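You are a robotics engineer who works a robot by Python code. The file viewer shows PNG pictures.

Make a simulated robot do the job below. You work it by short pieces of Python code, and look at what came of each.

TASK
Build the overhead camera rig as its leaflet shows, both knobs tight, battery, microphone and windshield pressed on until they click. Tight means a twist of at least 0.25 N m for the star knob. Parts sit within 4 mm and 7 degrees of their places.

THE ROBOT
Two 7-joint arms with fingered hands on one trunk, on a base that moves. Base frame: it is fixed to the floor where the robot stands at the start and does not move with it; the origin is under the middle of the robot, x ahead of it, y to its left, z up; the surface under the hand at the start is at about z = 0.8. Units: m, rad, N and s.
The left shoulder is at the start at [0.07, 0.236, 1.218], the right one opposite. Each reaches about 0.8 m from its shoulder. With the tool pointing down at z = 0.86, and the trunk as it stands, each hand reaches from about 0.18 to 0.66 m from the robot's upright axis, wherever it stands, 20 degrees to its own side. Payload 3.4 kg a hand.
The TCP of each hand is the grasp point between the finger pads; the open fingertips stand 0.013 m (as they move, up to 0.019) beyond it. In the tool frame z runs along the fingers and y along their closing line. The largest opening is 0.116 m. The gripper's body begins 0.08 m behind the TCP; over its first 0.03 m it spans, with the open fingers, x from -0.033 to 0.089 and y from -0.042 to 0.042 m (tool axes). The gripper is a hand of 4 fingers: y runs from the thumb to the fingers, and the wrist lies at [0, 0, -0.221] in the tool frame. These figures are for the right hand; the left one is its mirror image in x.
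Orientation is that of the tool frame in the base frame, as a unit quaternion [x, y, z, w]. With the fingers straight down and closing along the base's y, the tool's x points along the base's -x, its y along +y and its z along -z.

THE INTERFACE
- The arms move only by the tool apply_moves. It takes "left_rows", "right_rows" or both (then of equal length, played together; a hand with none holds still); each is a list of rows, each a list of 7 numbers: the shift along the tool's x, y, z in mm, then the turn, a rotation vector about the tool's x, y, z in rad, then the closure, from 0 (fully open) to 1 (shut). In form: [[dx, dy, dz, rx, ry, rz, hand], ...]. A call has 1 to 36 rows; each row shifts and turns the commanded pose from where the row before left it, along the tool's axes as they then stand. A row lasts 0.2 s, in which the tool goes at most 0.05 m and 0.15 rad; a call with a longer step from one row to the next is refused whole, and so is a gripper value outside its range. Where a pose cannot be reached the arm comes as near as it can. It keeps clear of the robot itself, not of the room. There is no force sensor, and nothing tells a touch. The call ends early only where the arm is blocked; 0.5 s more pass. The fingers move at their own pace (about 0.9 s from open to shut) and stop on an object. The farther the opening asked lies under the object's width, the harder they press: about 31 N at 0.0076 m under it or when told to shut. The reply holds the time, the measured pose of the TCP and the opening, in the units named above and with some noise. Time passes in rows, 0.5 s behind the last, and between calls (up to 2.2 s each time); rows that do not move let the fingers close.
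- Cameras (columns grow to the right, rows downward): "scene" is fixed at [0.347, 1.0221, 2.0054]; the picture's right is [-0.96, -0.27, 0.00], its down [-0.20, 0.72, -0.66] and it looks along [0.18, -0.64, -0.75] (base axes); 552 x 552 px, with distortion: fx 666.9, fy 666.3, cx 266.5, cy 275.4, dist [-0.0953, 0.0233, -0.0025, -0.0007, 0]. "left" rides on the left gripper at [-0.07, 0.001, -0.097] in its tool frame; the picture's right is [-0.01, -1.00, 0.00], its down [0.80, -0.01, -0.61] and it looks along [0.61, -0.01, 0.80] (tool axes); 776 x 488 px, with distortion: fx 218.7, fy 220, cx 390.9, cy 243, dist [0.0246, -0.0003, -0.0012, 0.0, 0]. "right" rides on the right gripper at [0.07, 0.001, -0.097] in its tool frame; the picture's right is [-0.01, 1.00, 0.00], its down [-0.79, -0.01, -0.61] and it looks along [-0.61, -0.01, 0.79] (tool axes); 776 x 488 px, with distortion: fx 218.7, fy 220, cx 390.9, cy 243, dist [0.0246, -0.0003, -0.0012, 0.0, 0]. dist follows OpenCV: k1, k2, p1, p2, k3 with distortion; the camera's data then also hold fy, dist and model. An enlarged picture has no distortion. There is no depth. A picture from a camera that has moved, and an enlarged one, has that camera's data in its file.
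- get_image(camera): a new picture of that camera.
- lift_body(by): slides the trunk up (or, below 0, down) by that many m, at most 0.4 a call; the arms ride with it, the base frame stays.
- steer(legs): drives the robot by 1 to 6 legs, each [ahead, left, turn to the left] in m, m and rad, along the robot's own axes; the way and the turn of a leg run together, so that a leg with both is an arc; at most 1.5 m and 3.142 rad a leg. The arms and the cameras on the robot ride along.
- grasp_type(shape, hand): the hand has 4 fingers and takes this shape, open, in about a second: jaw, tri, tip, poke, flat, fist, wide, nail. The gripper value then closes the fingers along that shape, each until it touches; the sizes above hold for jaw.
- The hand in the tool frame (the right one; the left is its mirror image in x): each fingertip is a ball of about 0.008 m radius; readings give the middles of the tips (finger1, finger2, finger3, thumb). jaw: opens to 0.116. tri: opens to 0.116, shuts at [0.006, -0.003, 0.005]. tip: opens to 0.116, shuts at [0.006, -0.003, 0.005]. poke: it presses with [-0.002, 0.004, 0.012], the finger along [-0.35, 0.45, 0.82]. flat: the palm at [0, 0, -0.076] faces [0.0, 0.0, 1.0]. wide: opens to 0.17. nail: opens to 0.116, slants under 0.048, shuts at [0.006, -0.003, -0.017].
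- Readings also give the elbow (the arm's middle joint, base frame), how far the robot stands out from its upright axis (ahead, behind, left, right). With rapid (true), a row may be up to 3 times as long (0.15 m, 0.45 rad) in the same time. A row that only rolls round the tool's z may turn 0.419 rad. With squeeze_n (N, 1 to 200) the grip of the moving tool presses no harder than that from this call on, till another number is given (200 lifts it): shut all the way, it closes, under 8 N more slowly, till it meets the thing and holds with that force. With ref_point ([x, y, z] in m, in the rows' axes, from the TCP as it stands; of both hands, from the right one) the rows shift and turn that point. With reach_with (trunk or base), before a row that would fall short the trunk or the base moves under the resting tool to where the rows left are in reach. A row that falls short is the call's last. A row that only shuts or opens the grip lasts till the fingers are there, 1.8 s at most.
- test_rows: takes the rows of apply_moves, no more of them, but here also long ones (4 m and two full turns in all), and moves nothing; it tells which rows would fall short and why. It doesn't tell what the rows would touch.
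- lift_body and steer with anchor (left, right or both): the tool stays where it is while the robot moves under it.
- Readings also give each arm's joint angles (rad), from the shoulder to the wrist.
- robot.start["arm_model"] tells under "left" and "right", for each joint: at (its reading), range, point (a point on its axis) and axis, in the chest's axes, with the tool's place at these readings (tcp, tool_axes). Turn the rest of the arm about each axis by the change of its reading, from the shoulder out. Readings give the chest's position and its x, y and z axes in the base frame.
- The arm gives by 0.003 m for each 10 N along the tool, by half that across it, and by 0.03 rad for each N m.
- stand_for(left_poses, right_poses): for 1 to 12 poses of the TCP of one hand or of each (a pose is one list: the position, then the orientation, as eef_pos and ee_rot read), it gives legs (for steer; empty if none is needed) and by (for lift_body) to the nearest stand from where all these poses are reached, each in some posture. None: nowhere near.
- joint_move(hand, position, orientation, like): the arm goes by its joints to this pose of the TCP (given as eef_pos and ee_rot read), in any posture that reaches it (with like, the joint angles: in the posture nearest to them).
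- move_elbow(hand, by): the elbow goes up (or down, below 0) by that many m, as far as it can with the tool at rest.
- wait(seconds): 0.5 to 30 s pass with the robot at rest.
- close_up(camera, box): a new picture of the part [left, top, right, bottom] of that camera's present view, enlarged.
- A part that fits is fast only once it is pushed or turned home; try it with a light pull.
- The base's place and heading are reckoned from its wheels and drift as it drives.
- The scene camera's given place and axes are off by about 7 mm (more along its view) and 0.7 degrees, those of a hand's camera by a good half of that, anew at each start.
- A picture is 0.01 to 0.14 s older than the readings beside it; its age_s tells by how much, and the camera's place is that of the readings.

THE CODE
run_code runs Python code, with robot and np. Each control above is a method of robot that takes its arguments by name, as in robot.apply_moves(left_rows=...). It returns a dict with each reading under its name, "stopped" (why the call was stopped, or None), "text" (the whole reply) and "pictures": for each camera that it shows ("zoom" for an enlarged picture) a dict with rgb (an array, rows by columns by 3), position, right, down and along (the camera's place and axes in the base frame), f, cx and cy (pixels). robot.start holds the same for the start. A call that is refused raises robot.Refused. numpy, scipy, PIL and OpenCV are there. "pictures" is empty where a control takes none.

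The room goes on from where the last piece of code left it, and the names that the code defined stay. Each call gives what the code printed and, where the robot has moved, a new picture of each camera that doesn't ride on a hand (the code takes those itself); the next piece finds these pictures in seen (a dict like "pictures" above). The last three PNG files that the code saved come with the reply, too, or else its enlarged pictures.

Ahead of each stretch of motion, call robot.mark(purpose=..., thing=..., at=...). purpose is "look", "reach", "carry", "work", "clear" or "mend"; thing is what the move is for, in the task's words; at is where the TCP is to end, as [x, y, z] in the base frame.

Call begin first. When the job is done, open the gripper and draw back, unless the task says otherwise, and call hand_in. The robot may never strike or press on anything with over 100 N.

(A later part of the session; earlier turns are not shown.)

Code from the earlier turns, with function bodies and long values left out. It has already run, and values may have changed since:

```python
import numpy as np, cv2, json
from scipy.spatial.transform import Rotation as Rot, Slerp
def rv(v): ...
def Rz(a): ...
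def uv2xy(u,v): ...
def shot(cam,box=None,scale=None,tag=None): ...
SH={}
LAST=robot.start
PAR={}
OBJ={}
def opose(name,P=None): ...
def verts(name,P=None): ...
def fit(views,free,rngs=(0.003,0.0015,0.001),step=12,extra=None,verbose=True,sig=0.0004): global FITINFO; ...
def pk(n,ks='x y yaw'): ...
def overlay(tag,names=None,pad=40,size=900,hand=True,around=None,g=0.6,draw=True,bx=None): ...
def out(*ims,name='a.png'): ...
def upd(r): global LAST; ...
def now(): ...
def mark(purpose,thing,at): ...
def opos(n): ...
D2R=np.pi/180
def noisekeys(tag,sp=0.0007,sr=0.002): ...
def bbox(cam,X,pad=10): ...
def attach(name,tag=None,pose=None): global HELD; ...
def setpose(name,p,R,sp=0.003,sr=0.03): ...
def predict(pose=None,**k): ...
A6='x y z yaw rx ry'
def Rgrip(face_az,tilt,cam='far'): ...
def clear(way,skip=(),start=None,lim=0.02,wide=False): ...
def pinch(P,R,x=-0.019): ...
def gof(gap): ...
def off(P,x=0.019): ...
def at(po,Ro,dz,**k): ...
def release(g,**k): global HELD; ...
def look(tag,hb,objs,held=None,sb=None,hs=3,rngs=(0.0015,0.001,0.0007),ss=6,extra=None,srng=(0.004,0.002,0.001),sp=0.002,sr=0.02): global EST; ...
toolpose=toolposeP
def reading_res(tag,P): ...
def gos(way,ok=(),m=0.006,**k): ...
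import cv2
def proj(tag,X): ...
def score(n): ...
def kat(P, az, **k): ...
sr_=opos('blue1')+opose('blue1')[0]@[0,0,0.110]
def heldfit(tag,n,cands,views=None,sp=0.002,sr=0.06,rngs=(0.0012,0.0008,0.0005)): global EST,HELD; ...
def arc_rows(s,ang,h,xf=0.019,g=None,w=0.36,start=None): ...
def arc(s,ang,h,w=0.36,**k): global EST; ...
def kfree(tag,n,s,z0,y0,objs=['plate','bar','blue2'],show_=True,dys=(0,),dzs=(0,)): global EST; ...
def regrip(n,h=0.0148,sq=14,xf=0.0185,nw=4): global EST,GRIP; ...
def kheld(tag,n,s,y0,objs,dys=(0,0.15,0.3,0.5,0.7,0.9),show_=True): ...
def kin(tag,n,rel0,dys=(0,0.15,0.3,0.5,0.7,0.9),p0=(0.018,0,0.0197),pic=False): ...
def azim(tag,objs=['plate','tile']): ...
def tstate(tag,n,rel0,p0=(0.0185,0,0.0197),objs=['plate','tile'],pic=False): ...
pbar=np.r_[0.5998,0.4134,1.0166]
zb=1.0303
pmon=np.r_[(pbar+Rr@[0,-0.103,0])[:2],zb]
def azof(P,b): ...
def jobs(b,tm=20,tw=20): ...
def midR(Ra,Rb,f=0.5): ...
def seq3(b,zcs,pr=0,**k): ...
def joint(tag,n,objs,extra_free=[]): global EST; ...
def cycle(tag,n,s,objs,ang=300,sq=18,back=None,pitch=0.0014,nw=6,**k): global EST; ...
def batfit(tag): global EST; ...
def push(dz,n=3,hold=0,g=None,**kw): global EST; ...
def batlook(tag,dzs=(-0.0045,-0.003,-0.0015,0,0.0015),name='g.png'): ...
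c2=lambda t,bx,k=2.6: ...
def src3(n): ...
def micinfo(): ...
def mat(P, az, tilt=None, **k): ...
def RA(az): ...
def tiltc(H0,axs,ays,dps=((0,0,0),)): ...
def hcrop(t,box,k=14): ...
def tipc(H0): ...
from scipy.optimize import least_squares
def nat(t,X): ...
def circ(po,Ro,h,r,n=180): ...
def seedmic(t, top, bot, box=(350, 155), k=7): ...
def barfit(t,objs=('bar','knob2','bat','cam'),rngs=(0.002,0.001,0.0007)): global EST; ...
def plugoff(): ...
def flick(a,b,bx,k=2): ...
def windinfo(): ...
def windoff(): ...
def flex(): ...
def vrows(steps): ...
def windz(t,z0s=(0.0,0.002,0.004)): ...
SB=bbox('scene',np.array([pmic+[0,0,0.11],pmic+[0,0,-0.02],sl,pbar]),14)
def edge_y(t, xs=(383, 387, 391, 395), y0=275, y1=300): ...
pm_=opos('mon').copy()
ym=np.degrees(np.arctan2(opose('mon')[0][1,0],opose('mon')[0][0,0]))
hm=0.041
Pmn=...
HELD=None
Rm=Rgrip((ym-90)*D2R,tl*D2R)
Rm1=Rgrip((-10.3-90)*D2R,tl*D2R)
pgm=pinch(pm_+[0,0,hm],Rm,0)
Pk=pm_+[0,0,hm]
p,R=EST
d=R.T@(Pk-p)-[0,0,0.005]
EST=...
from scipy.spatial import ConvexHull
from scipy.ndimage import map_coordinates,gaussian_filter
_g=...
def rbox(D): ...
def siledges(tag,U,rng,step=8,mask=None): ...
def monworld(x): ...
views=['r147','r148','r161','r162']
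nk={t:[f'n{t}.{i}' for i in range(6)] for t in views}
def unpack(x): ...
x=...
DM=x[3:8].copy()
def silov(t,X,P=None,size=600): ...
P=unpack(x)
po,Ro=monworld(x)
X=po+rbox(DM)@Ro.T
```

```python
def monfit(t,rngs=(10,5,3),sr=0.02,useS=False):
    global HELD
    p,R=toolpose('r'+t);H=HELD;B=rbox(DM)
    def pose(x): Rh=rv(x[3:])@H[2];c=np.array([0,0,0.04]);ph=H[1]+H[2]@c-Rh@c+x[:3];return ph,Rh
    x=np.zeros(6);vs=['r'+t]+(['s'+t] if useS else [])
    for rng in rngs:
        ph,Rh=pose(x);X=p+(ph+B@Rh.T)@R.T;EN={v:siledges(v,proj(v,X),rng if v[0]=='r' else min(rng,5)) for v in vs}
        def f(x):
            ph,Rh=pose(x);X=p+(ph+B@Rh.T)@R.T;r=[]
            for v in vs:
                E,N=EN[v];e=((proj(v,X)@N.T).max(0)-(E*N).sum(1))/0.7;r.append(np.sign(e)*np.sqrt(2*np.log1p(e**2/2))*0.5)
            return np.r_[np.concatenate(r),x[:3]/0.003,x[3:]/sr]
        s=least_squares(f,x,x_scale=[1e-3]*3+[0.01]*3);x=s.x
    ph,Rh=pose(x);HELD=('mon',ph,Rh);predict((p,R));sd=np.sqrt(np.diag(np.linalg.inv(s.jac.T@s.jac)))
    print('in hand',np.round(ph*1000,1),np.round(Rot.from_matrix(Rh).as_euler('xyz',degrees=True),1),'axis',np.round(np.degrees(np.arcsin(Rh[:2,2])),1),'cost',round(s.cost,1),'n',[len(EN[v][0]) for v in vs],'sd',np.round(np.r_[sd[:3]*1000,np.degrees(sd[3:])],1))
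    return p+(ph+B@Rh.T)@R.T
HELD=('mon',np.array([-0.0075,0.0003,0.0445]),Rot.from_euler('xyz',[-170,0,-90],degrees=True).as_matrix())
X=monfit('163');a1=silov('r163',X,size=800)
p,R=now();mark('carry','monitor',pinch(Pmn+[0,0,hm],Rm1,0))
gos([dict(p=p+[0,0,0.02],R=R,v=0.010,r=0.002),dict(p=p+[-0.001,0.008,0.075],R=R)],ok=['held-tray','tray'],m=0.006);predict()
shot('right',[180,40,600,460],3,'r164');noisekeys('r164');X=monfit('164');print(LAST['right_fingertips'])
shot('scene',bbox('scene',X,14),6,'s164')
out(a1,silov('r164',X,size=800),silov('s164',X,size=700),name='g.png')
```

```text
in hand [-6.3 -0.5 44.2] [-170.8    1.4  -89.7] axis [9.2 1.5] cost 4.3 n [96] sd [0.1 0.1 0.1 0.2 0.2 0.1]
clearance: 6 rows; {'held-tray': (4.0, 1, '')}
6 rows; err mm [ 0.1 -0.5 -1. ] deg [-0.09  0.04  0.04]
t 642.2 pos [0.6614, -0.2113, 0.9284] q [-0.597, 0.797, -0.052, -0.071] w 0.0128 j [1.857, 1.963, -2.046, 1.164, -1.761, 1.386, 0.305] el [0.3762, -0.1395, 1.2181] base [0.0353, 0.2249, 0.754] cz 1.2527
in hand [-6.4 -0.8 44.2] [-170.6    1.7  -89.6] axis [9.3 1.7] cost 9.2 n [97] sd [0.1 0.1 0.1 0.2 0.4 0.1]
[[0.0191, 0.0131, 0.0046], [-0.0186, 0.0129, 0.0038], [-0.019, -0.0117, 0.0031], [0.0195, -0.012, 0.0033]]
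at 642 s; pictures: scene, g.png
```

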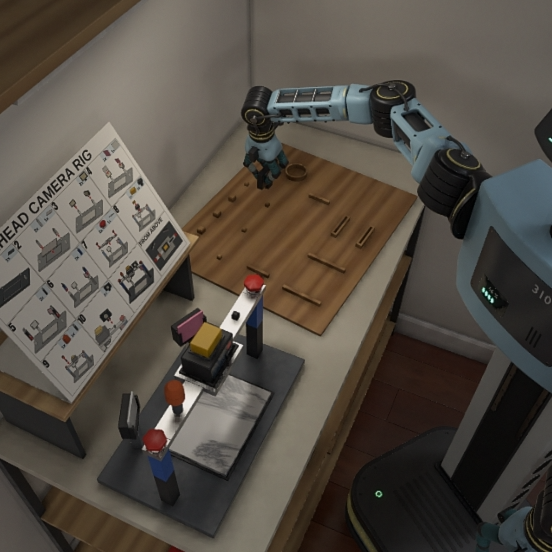

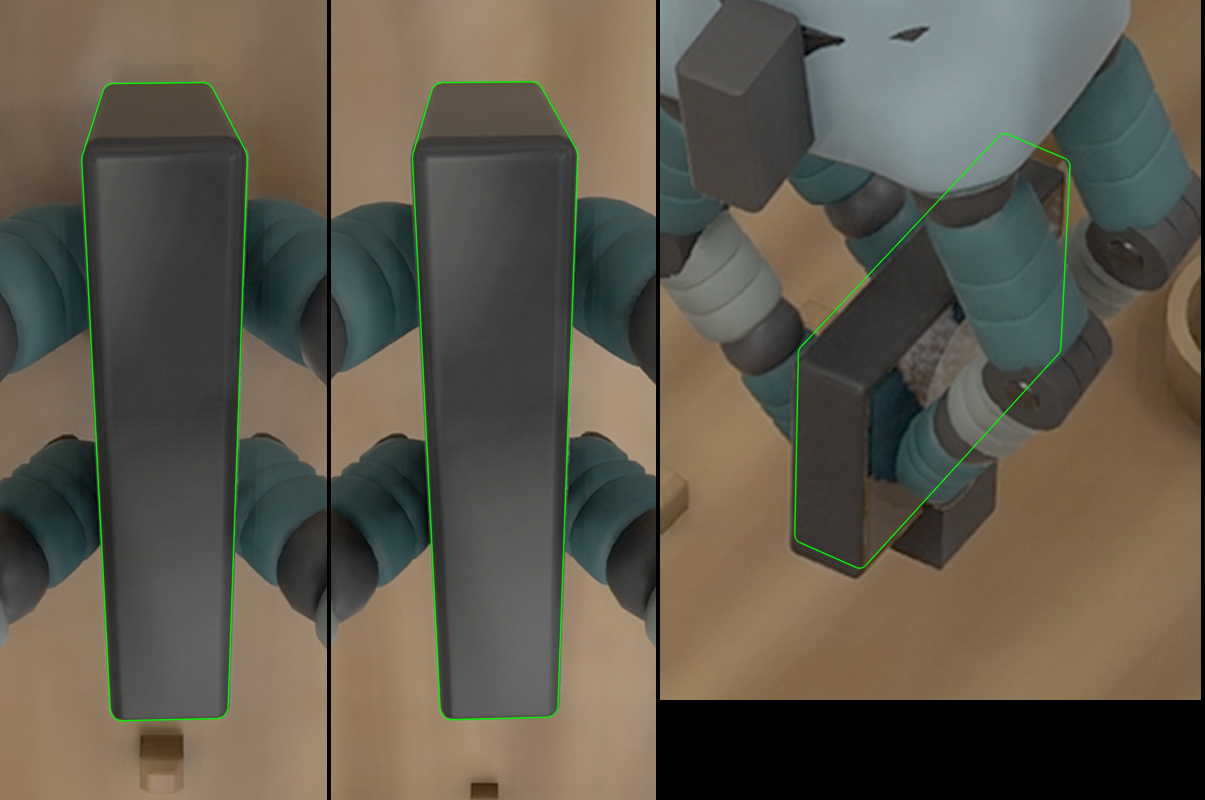

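```python
Rmo=Rz(-10.3*D2R);p,R=now()
hv=at(Pmn,Rmo,0.026)
way=[dict(p=np.r_[uv2xy(0.60,0.18)[:2],1.10],R=hv['R'],r=0.1),at(np.r_[uv2xy(0.53,0.385)[:2],zb],Rmo,0.052,r=0.025),hv]
b=clear(way,lim=0.05)
gos(way,m=0.008);predict()
def monlook(t):
    global EST
    shot('right',[170,20,610,460],3,'r'+t);shot('scene',bbox('scene',np.array([pmon+[0,0,0.11],pmon+[0,0,-0.02],sr_,pbar]),20),6,'s'+t)
    fr=noisekeys('r'+t,0.001)
    fit({'r'+t:['bar','knob1','cam','bat']},fr,extra=lambda P:reading_res('r'+t,P)*0.5,rngs=(0.003,0.0015,0.001,0.0007),verbose=False)
    print({k[1]:v for k,v in FITINFO['blocks'].items()},np.round([PAR[k]*1000 for k in fr],1));EST=toolpose('r'+t)
    X=monfit(t,rngs=(6,3));Ro,po=opose('mon')
    print('neck vs peg (u,v,z mm)',np.round(1000*Rmo.T@(po-Pmn),1),'rot deg',np.round(np.degrees(Rot.from_matrix(Rmo.T@Ro).as_rotvec()),1))
    return X
X=monlook('165')
out(overlay('r165',['bar','knob1','cam','bat'],pad=60,size=850),overlay('s165',['mon','bar','cam','knob1'],pad=120,size=850),name='g.png')
```

```text
clearance: 17 rows; {'held-knob1': (24.7, 14, ''), 'held-bar': (15.1, 17, ''), 'held-blue1': (33.2, 14, ''), 'held-cam': (25.2, 17, ''), 'cam': (38.5, 17, [-19.0, 8.0, 5.0]), 'held-bat': (41.9, 17, ''), 'bar': (44.0, 17, [-19.0, -8.0, 5.0]), 'bat': (48.5, 17, [-19.0, 19.0, -10.0])}
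clearance: 17 rows; {'held-bar': (15.1, 17, '')}
drift fix [-2.2 -0.6  1.4]
17 rows; err mm [ 1.   0.4 -1.5] deg [ 0.24 -0.11  0.11]
t 646.9 pos [0.5825, 0.3183, 1.0994] q [-0.643, 0.762, -0.04, -0.07] w 0.0129 j [1.883, 1.011, -1.77, 1.681, -1.37, 1.778, 1.587] el [0.5164, 0.0562, 1.3035] base [0.0353, 0.2249, 0.754] cz 1.2528
{'bar': (167, 0.84), 'knob1': (54, 1.0), 'cam': (124, 0.79), 'bat': (51, 0.88)} [ 0.6  3.1 -3.2  1.1 -0.1 -0.8]
in hand [-6.6 -1.  43.9] [-170.6    1.4  -89.2] axis [9.4 1.6] cost 12.9 n [90] sd [0.1 0.1 0.1 0.3 0.2 0.1]
neck vs peg (u,v,z mm) [ 1.4  1.4 24.1] rot deg [ 0.1  0.3 -0.5]
at 647 s; pictures: scene, g.png
```

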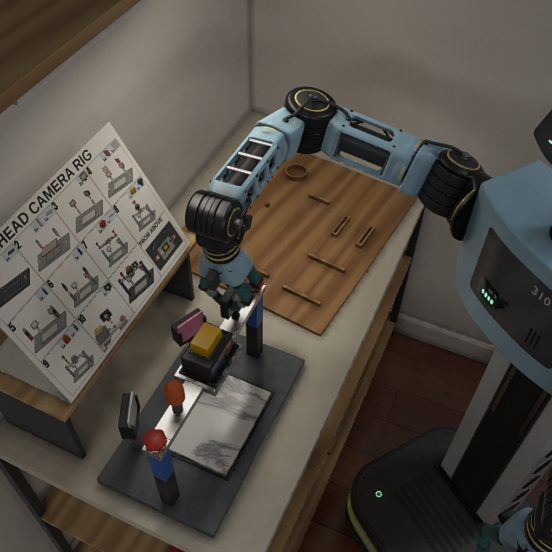

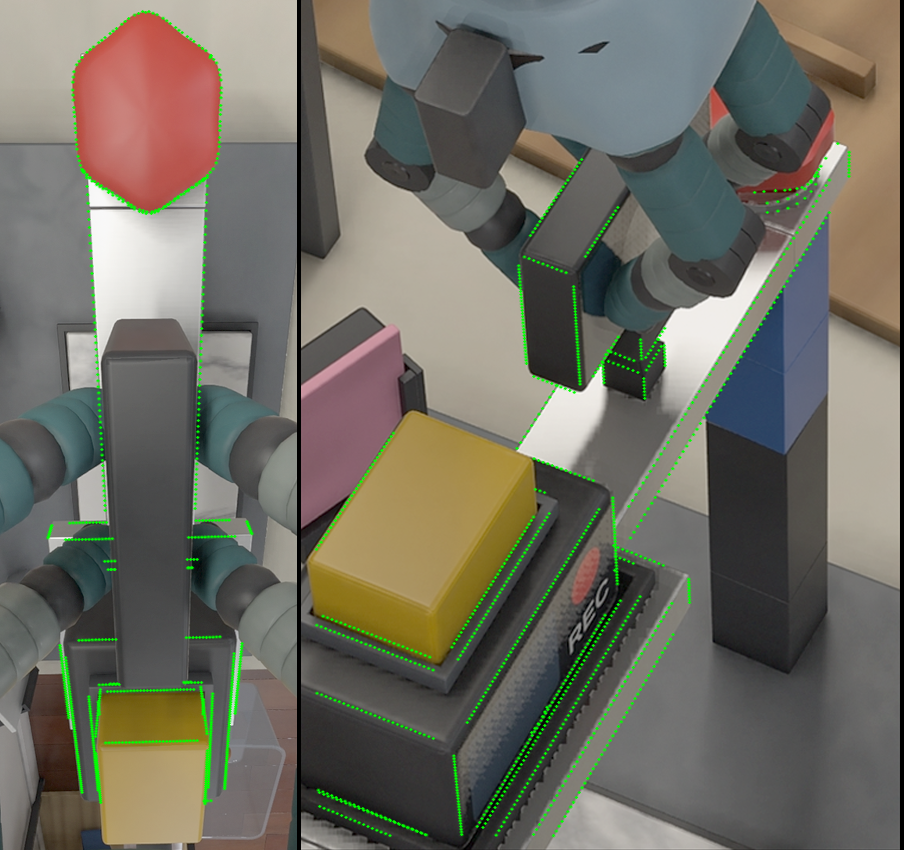

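```python
z0=LAST['right_eef_pos'][2]
gos([at(Pmn,Rmo,0.0175,v=0.0035,r=0.001),at(Pmn,Rmo,0.005,v=0.0035)],ok=['held-bar'],m=0.003);predict()
print('went',round(z0-LAST['right_eef_pos'][2],4),'of 0.0191',LAST['right_fingertips'])
X=monlook('166')
out(overlay('r166',['bar','knob1','cam','bat'],pad=60,size=850),overlay('s166',['mon','bar','cam','knob1'],pad=120,size=850),name='g.png')
```

```text
clearance: 6 rows; {'held-bar': (3.1, 5, '')}
6 rows; err mm [ 0.1 -0.9  1.1] deg [ 0.18 -0.31  0.04]
t 648.6 pos [0.5812, 0.3168, 1.0808] q [-0.645, 0.76, -0.043, -0.068] w 0.0129 j [1.852, 1.023, -1.782, 1.71, -1.398, 1.74, 1.592] el [0.5189, 0.0526, 1.2932] base [0.0353, 0.2249, 0.754] cz 1.2529
went 0.0186 of 0.0191 [[0.0191, 0.0131, 0.0046], [-0.0186, 0.0129, 0.0038], [-0.019, -0.0117, 0.0031], [0.0195, -0.012, 0.0033]]
{'bar': (165, 0.87), 'knob1': (47, 1.0), 'cam': (136, 0.87), 'bat': (42, 0.62)} [-0.6  3.1 -2.6  0.1  0.5 -1.1]
in hand [-6.6 -0.7 44. ] [-170.7    1.3  -89.6] axis [9.3 1.3] cost 10.5 n [95] sd [0.1 0.1 0.1 0.2 0.4 0.1]
neck vs peg (u,v,z mm) [-0.3 -0.2  7.1] rot deg [-0.   0.1  0.4]
at 649 s; pictures: scene, g.png
```

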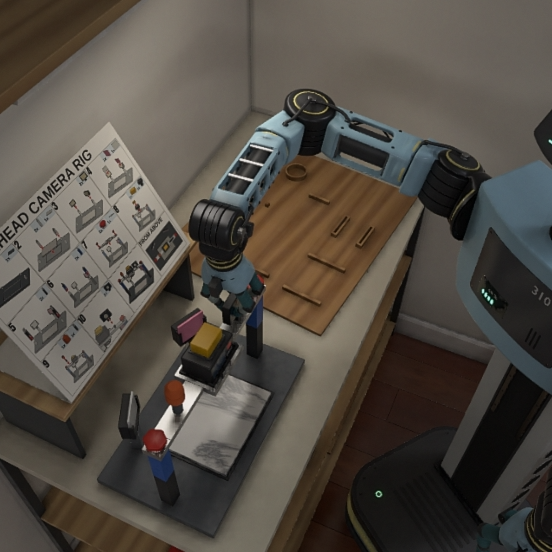

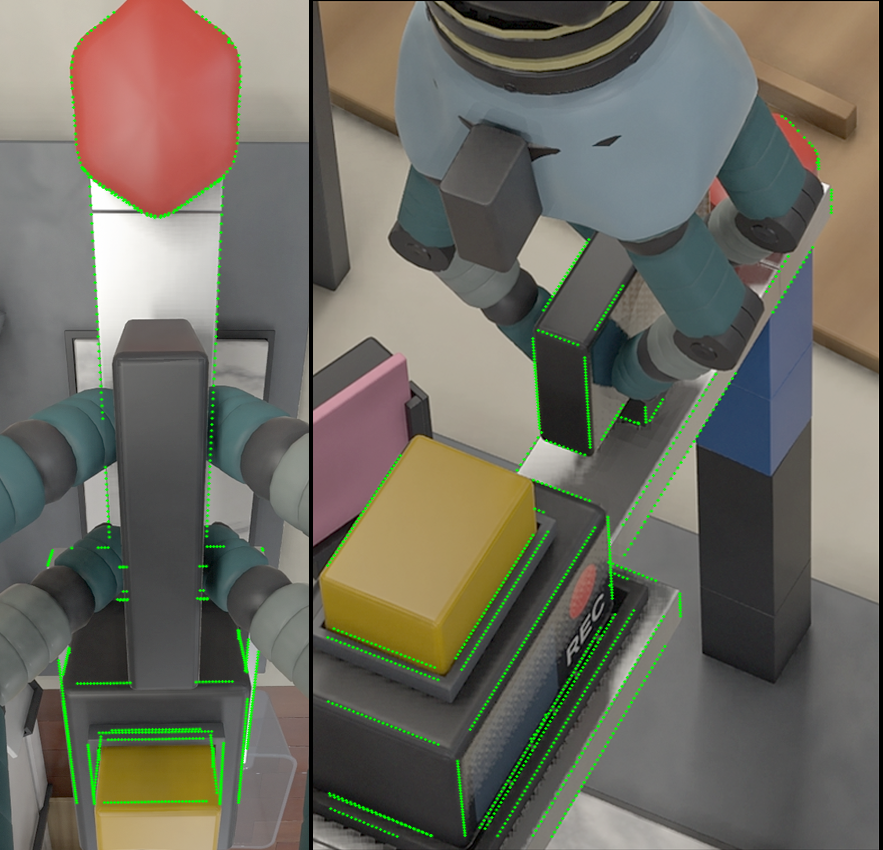

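```python
push(0.008,3);predict()
X=monlook('167')
out(overlay('r167',['bar','knob1','cam','bat'],pad=60,size=850),overlay('s167',['mon','bar','cam','knob1'],around=verts('mon'),pad=60,size=850),name='g.png')
```

```text
asked 8.0 went down 8.1 t None [[0.0191, 0.0131, 0.0046], [-0.0186, 0.0129, 0.0038], [-0.019, -0.0117, 0.0031], [0.0195, -0.012, 0.0033]]
{'bar': (153, 0.91), 'knob1': (45, 1.0), 'cam': (130, 0.86), 'bat': (26, 0.54)} [-0.7  2.5 -1.2  1.   1.1 -1. ]
in hand [-6.6 -1.  43.8] [-170.4    1.3  -89.3] axis [9.6 1.4] cost 11.4 n [94] sd [0.1 0.1 0.1 0.3 0.3 0.1]
neck vs peg (u,v,z mm) [-0.  -0.3 -1.7] rot deg [ 0.3 -0.   0.1]
at 650 s; pictures: scene, g.png
```

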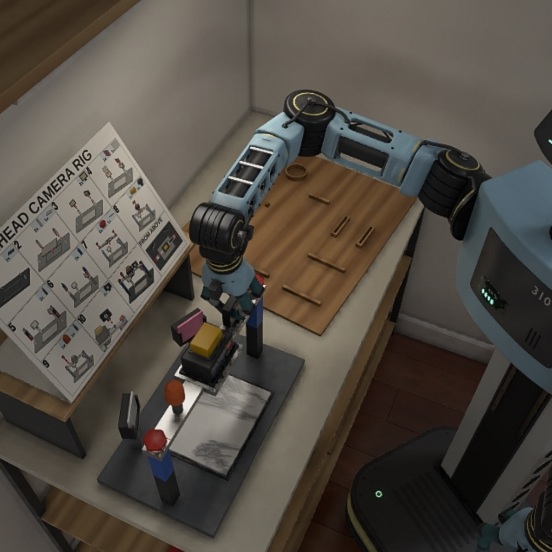

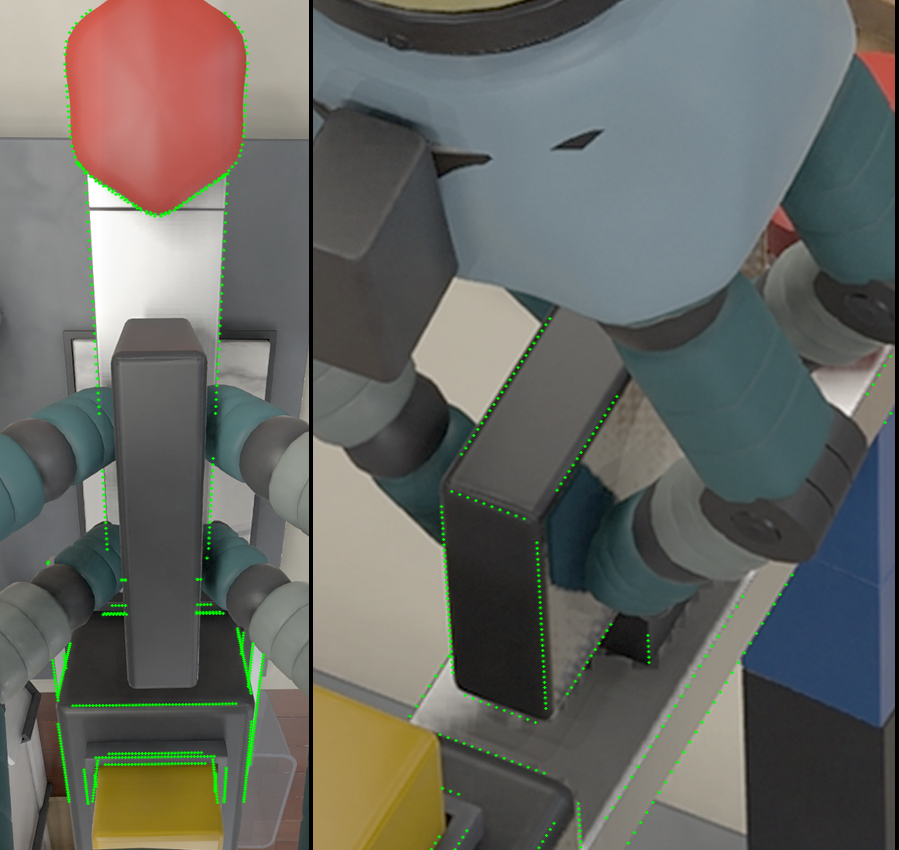

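```python
p,R=now()
wf=[dict(p=p+[0,0,0.05],R=R,v=0.02,r=0.02),dict(p=np.r_[uv2xy(0.55,0.16)[:2],1.115],R=Rgrip(-100*D2R,3*D2R),g=0.0)]
mark('clear','monitor',wf[-1]['p'])
release(gof(0.034),n=1);EST=None
setpose('mon',Pmn,Rmo,sp=0.002,sr=0.02)
p,R=now();wf[0]=dict(p=p+[0,0,0.05],R=R,v=0.02,r=0.02,g=gof(0.034))
gos(wf,ok=['mon'],m=0.004)
allo=['plate','tile','post1','post2','blue1','blue2','black1','black2','bar','led1','led2','gel','dif','cam','mon','wind','mic','bat','knob1','knob2']
Xall=np.concatenate([verts(n) for n in allo])
shot('scene',bbox('scene',Xall,10),6,'s168');shot('right',[150,120,640,470],3,'r168')
out(overlay('s168',allo,pad=20,size=1400,draw=False),name='g.png')
out(overlay('s168',allo,pad=20,size=1400),name='h.png')
```

```text
w 0.0349 tips [[0.0187, 0.0253, 0.0038], [-0.019, 0.0249, 0.004], [-0.0194, -0.0251, 0.0037], [0.019, -0.025, 0.0047]] pos [0.5803, 0.3162, 1.0735]
clearance: 11 rows; {'mon': (8.4, 1, [-19.0, -25.0, 5.0])}
drift fix [-0.3  0.2 -0.2]
11 rows; err mm [ 1.3 -0.6 -0.3] deg [0.01 0.15 0.09]
t 653.5 pos [0.5714, 0.065, 1.1147] q [-0.645, 0.764, -0.016, -0.021] w 0.1161 j [1.911, 1.937, -1.557, 2.121, -1.524, 1.963, 1.112] el [0.3818, -0.1424, 1.2298] base [0.0353, 0.2249, 0.754] cz 1.2564
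at 653 s; pictures: scene, g.png, h.png
```

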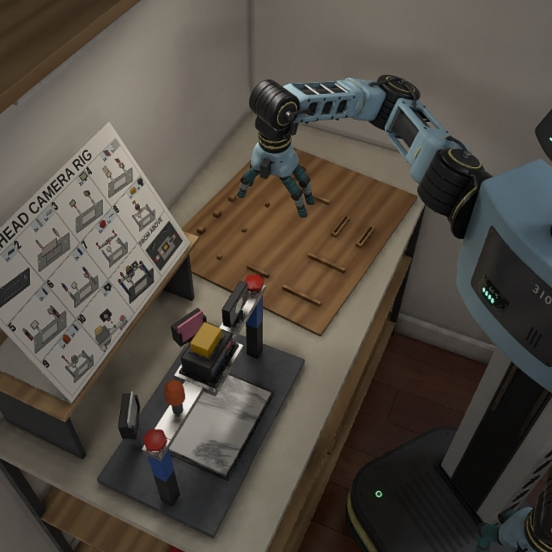

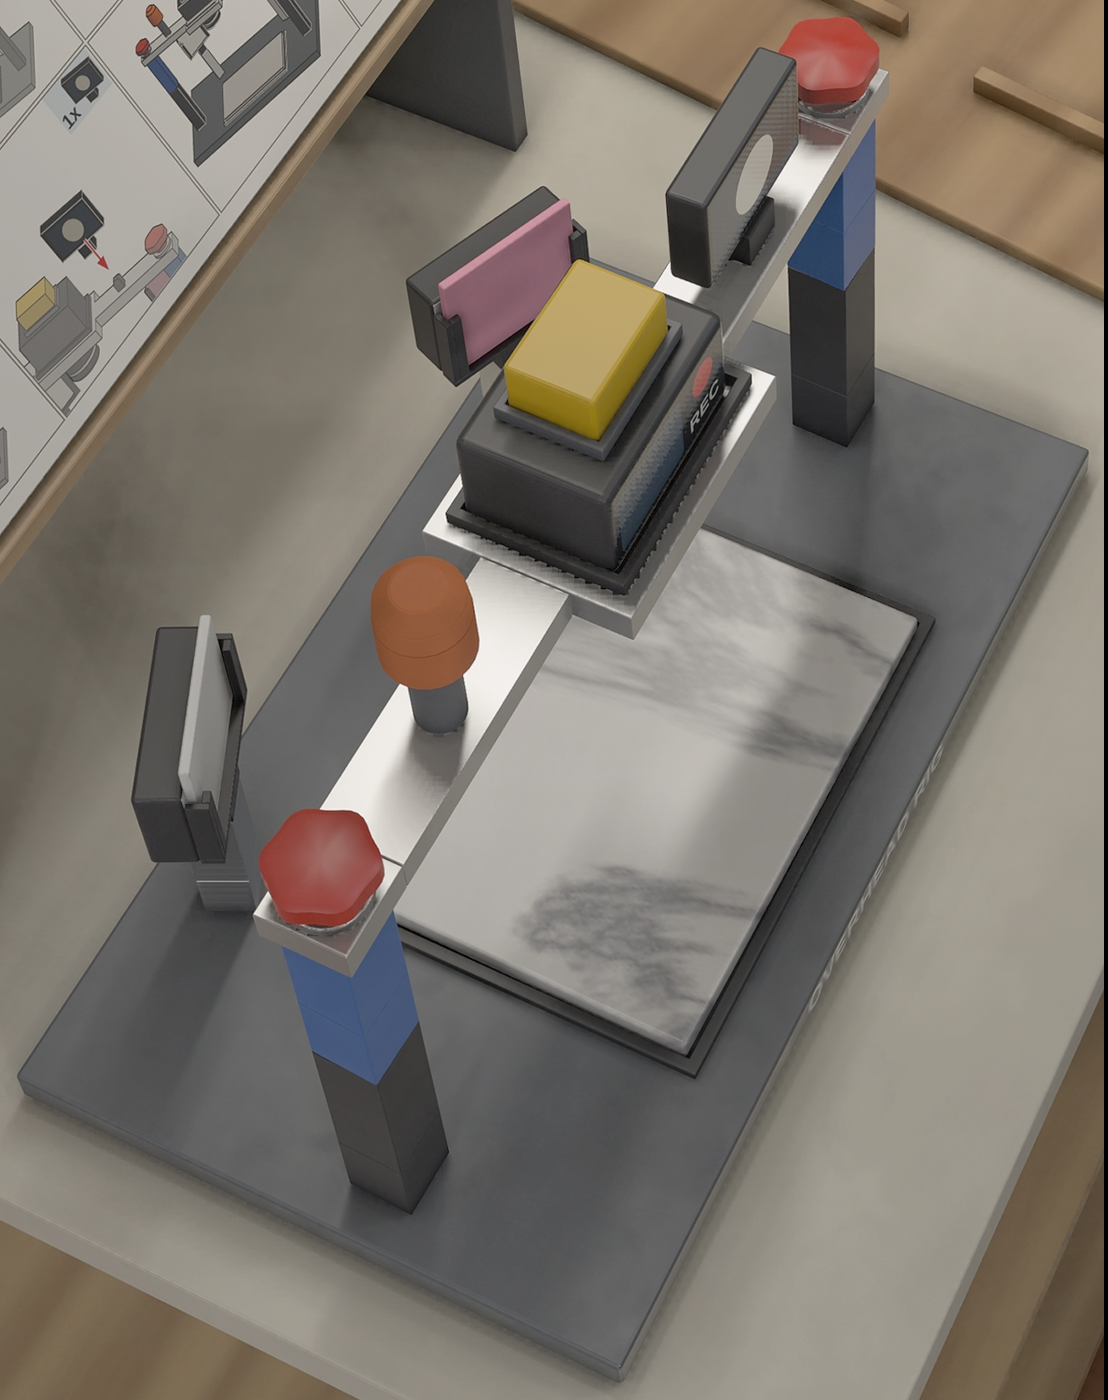

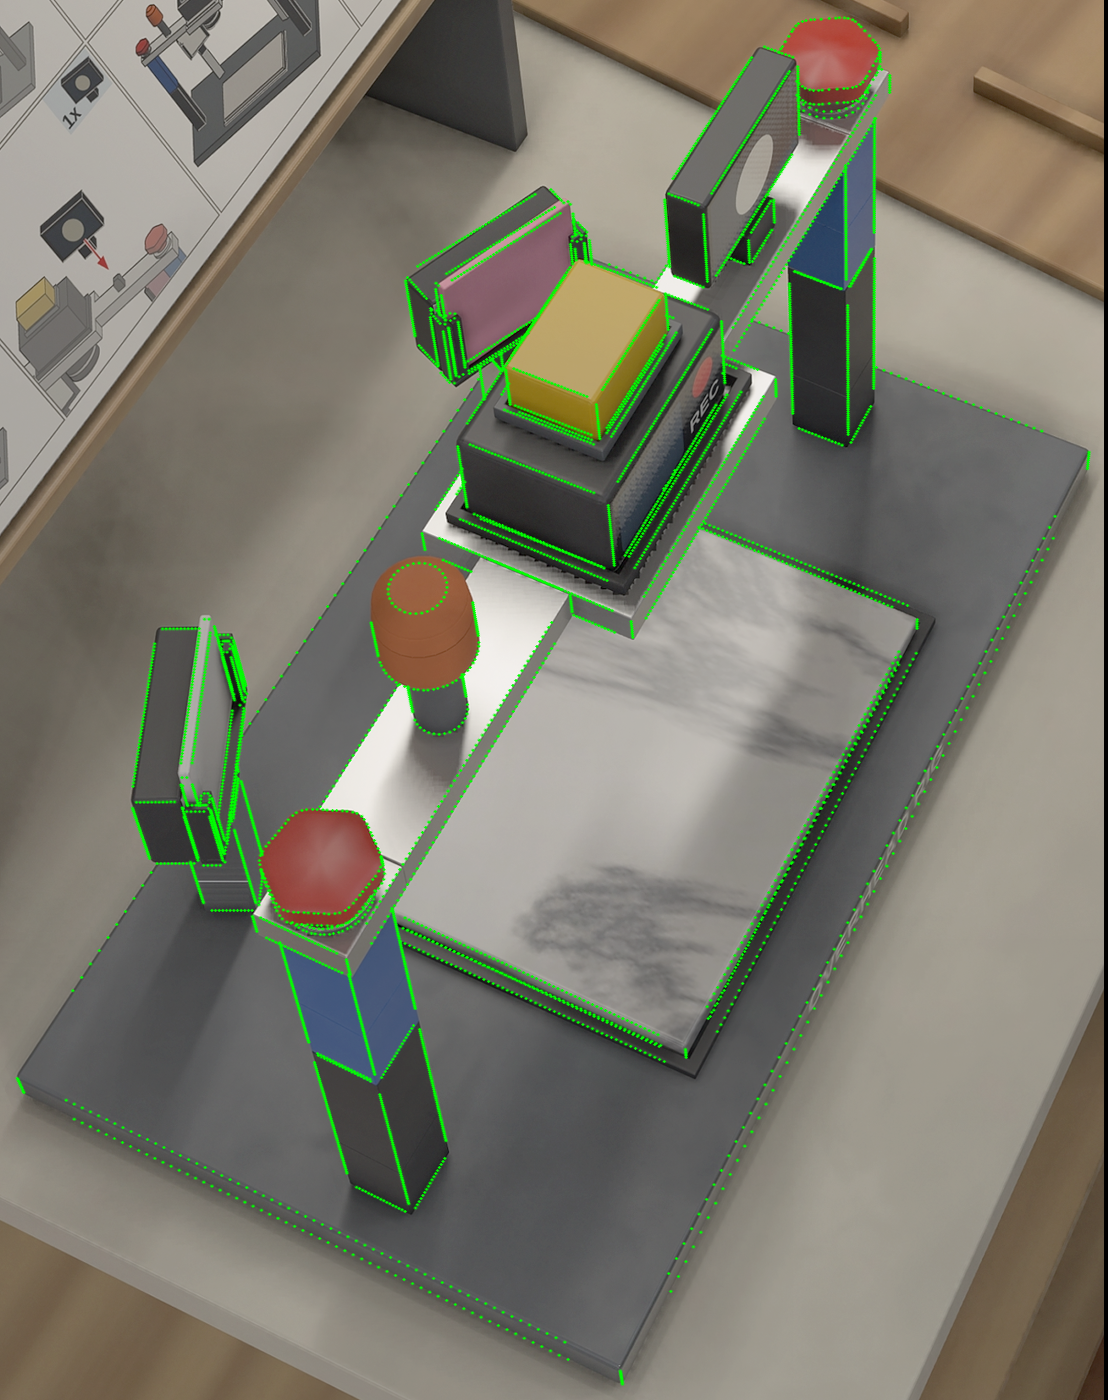

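```python
old={n:(opos(n).copy(),opose(n)[0].copy()) for n in allo}
fr=noisekeys('r168',0.001)
fit({'r168':['plate','bar','blue1','black1','knob1','tile','led1','led2']},fr,extra=lambda P:reading_res('r168',P)*0.5,rngs=(0.003,0.0015,0.001),verbose=False)
chk=['mon','cam','bat','knob1','knob2','bar','gel','dif']
for n in chk: setpose(n,old[n][0],old[n][1],sp=0.002,sr=0.03)
fit({'r168':chk,'s168':chk},sum([pk(n,A6) for n in chk],[]),rngs=(0.0015,0.001,0.0006),step=8)
for n in chk:
    Ro,po=opose(n);print(n,'shift mm',np.round(1000*(po-old[n][0]),1),'turn deg',np.round(np.degrees(Rot.from_matrix(Ro@old[n][1].T).as_rotvec()),1),'tilt',np.round(np.degrees(np.arcsin(Ro[:2,2])),1),round(score(n),2))
shot('scene',SB,6,'s169')
out(flick('s160','s169',[100,100,400,450],2),overlay('r168',allo,around=np.concatenate([verts(n) for n in ('mon','knob1','cam','bat','wind','blue1','black1','led1','led2')]),pad=40,size=1000,draw=False),name='g.png')
```

```text
fit n 2057 inl 0.93 med 0.3
mon shift mm [-0.1 -0.  -0.4] turn deg [0.1 0.1 0.9] tilt [ 0.1 -0.1] 0.89
cam shift mm [-0.5  2.   1.6] turn deg [ 0.7 -0.   0.3] tilt [ 0.5 -2.2] 0.95
bat shift mm [ 0.9 -0.  -0.8] turn deg [ 0.5 -1.2 -0. ] tilt [-0.7 -2. ] 0.92
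knob1 shift mm [ 0.2 -0.   0. ] turn deg [0.2 0.2 0.3] tilt [ 0.2 -0.2] 0.93
knob2 shift mm [0.  0.3 0.8] turn deg [-0.2 -0.2  0.7] tilt [-0.2  0.2] 0.96
bar shift mm [-0.1 -0.2 -0.1] turn deg [-0.1  0.1  0. ] tilt [0.1 0.1] 0.95
gel shift mm [-0.8  1.3  1.5] turn deg [-0.5  0.8  2.7] tilt [0.8 0.5] 0.86
dif shift mm [0.1 0.3 1.6] turn deg [0.4 0.2 0.2] tilt [ 0.2 -0.4] 0.97
at 653 s; pictures: g.png
```

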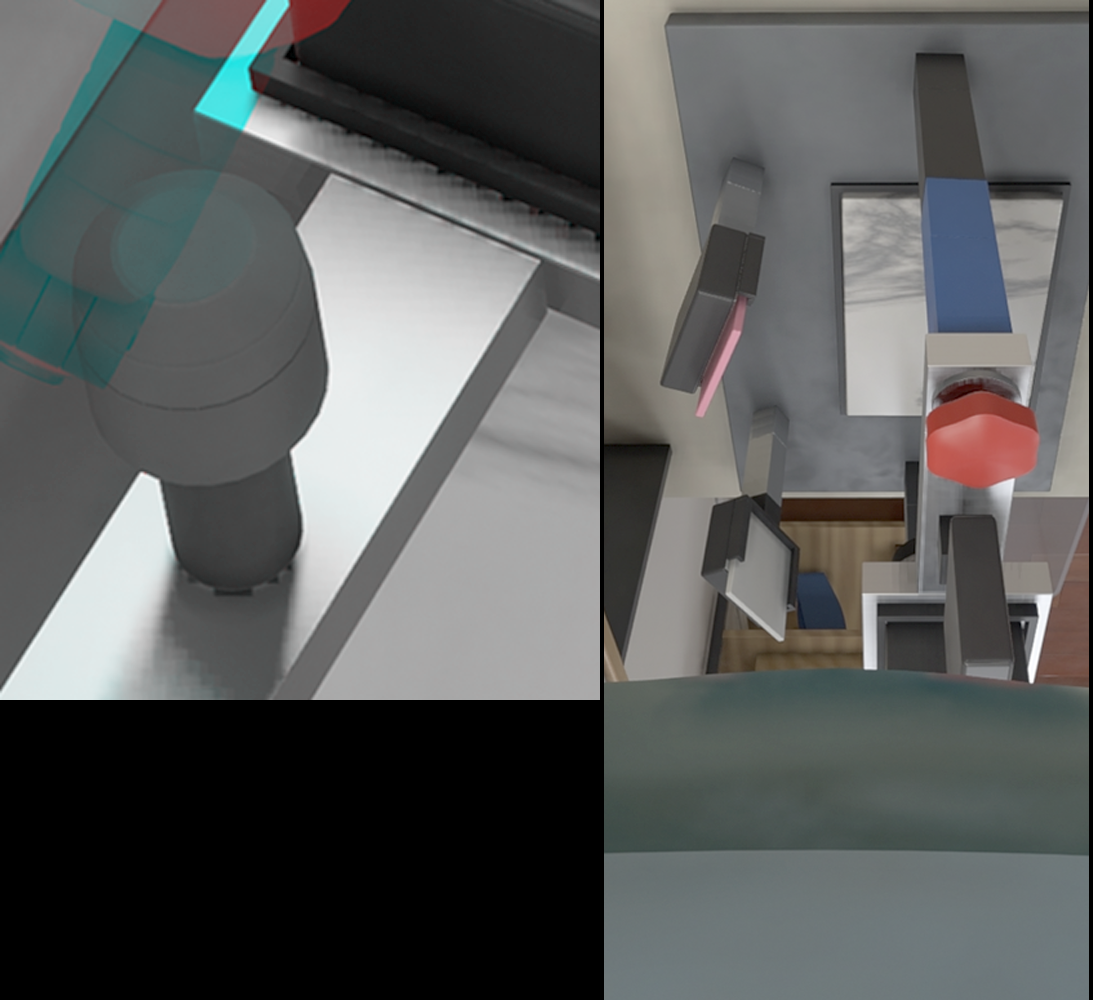

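```python
vs={t:['cam','bat','bar'] for t in ('r138','r139','r143','r151','r152','r165','r166','r167','r168','s168')}
for t in vs:
    if t[0]=='r': vs[t]=vs[t]+['knob1' if int(t[1:])>160 else 'knob2']
for n in ('bar','knob1','knob2'): setpose(n,old[n][0],old[n][1],sp=0.001,sr=0.01)
for n in ('cam','bat'):
    Ro,po=old[n][1],old[n][0];yw=np.arctan2(Ro[1,0],Ro[0,0]);setpose(n,po,Rz(yw),sp=0.003,sr=0.05)
fr=sum([noisekeys(t) for t in vs if t[0]=='r'],[])
fit(vs,pk('cam',A6)+pk('bat',A6)+fr,extra=lambda P:np.concatenate([reading_res(t,P)*0.4 for t in vs if t[0]=='r']),rngs=(0.002,0.0012,0.0008),step=10)
for n in ('cam','bat'):
    Ro,po=opose(n);print(n,np.round(po,4),'tilt',np.round(np.degrees(np.arcsin(Ro[:2,2])),1),round(score(n),2))
print([t for t in SH if t[0]=='s'][-45:])
out(overlay('s168',['cam','bat','bar'],around=verts('cam'),pad=60,size=850,draw=False),overlay('s168',['cam','bat','bar'],around=verts('cam'),pad=60,size=850),name='g.png')
```

```text
fit n 5032 inl 0.89 med 0.43
cam [0.6029 0.4129 0.9833] tilt [-1.8  1.3] 0.77
bat [0.6012 0.4138 1.0781] tilt [-0.5 -0.2] 0.95
['s114', 's115', 's117', 's119', 's120', 's121', 's122', 's123', 's125', 's126', 's127', 's128', 's129', 's130', 's131', 's132', 's133', 's136', 's137', 's138', 's139', 's140', 's141', 's142', 's143', 's144', 's145', 's146', 's147', 's151', 's152', 's153', 's154', 's155', 's156', 's157', 's158', 's159', 's160', 's164', 's165', 's166', 's167', 's168', 's169']
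at 653 s; pictures: g.png
```

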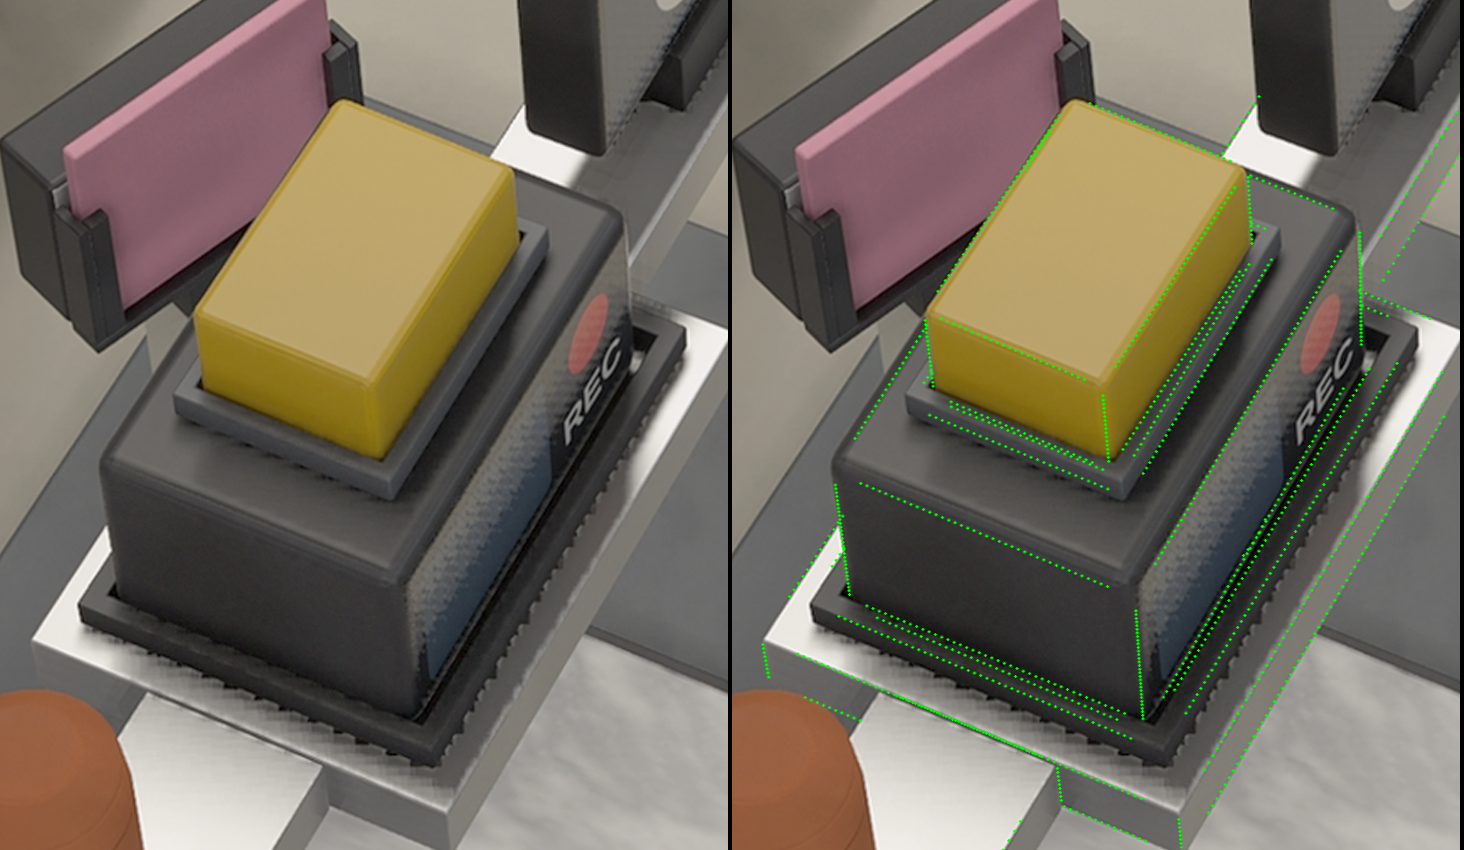

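Request:
hand_in()

```text
Handed in.
```

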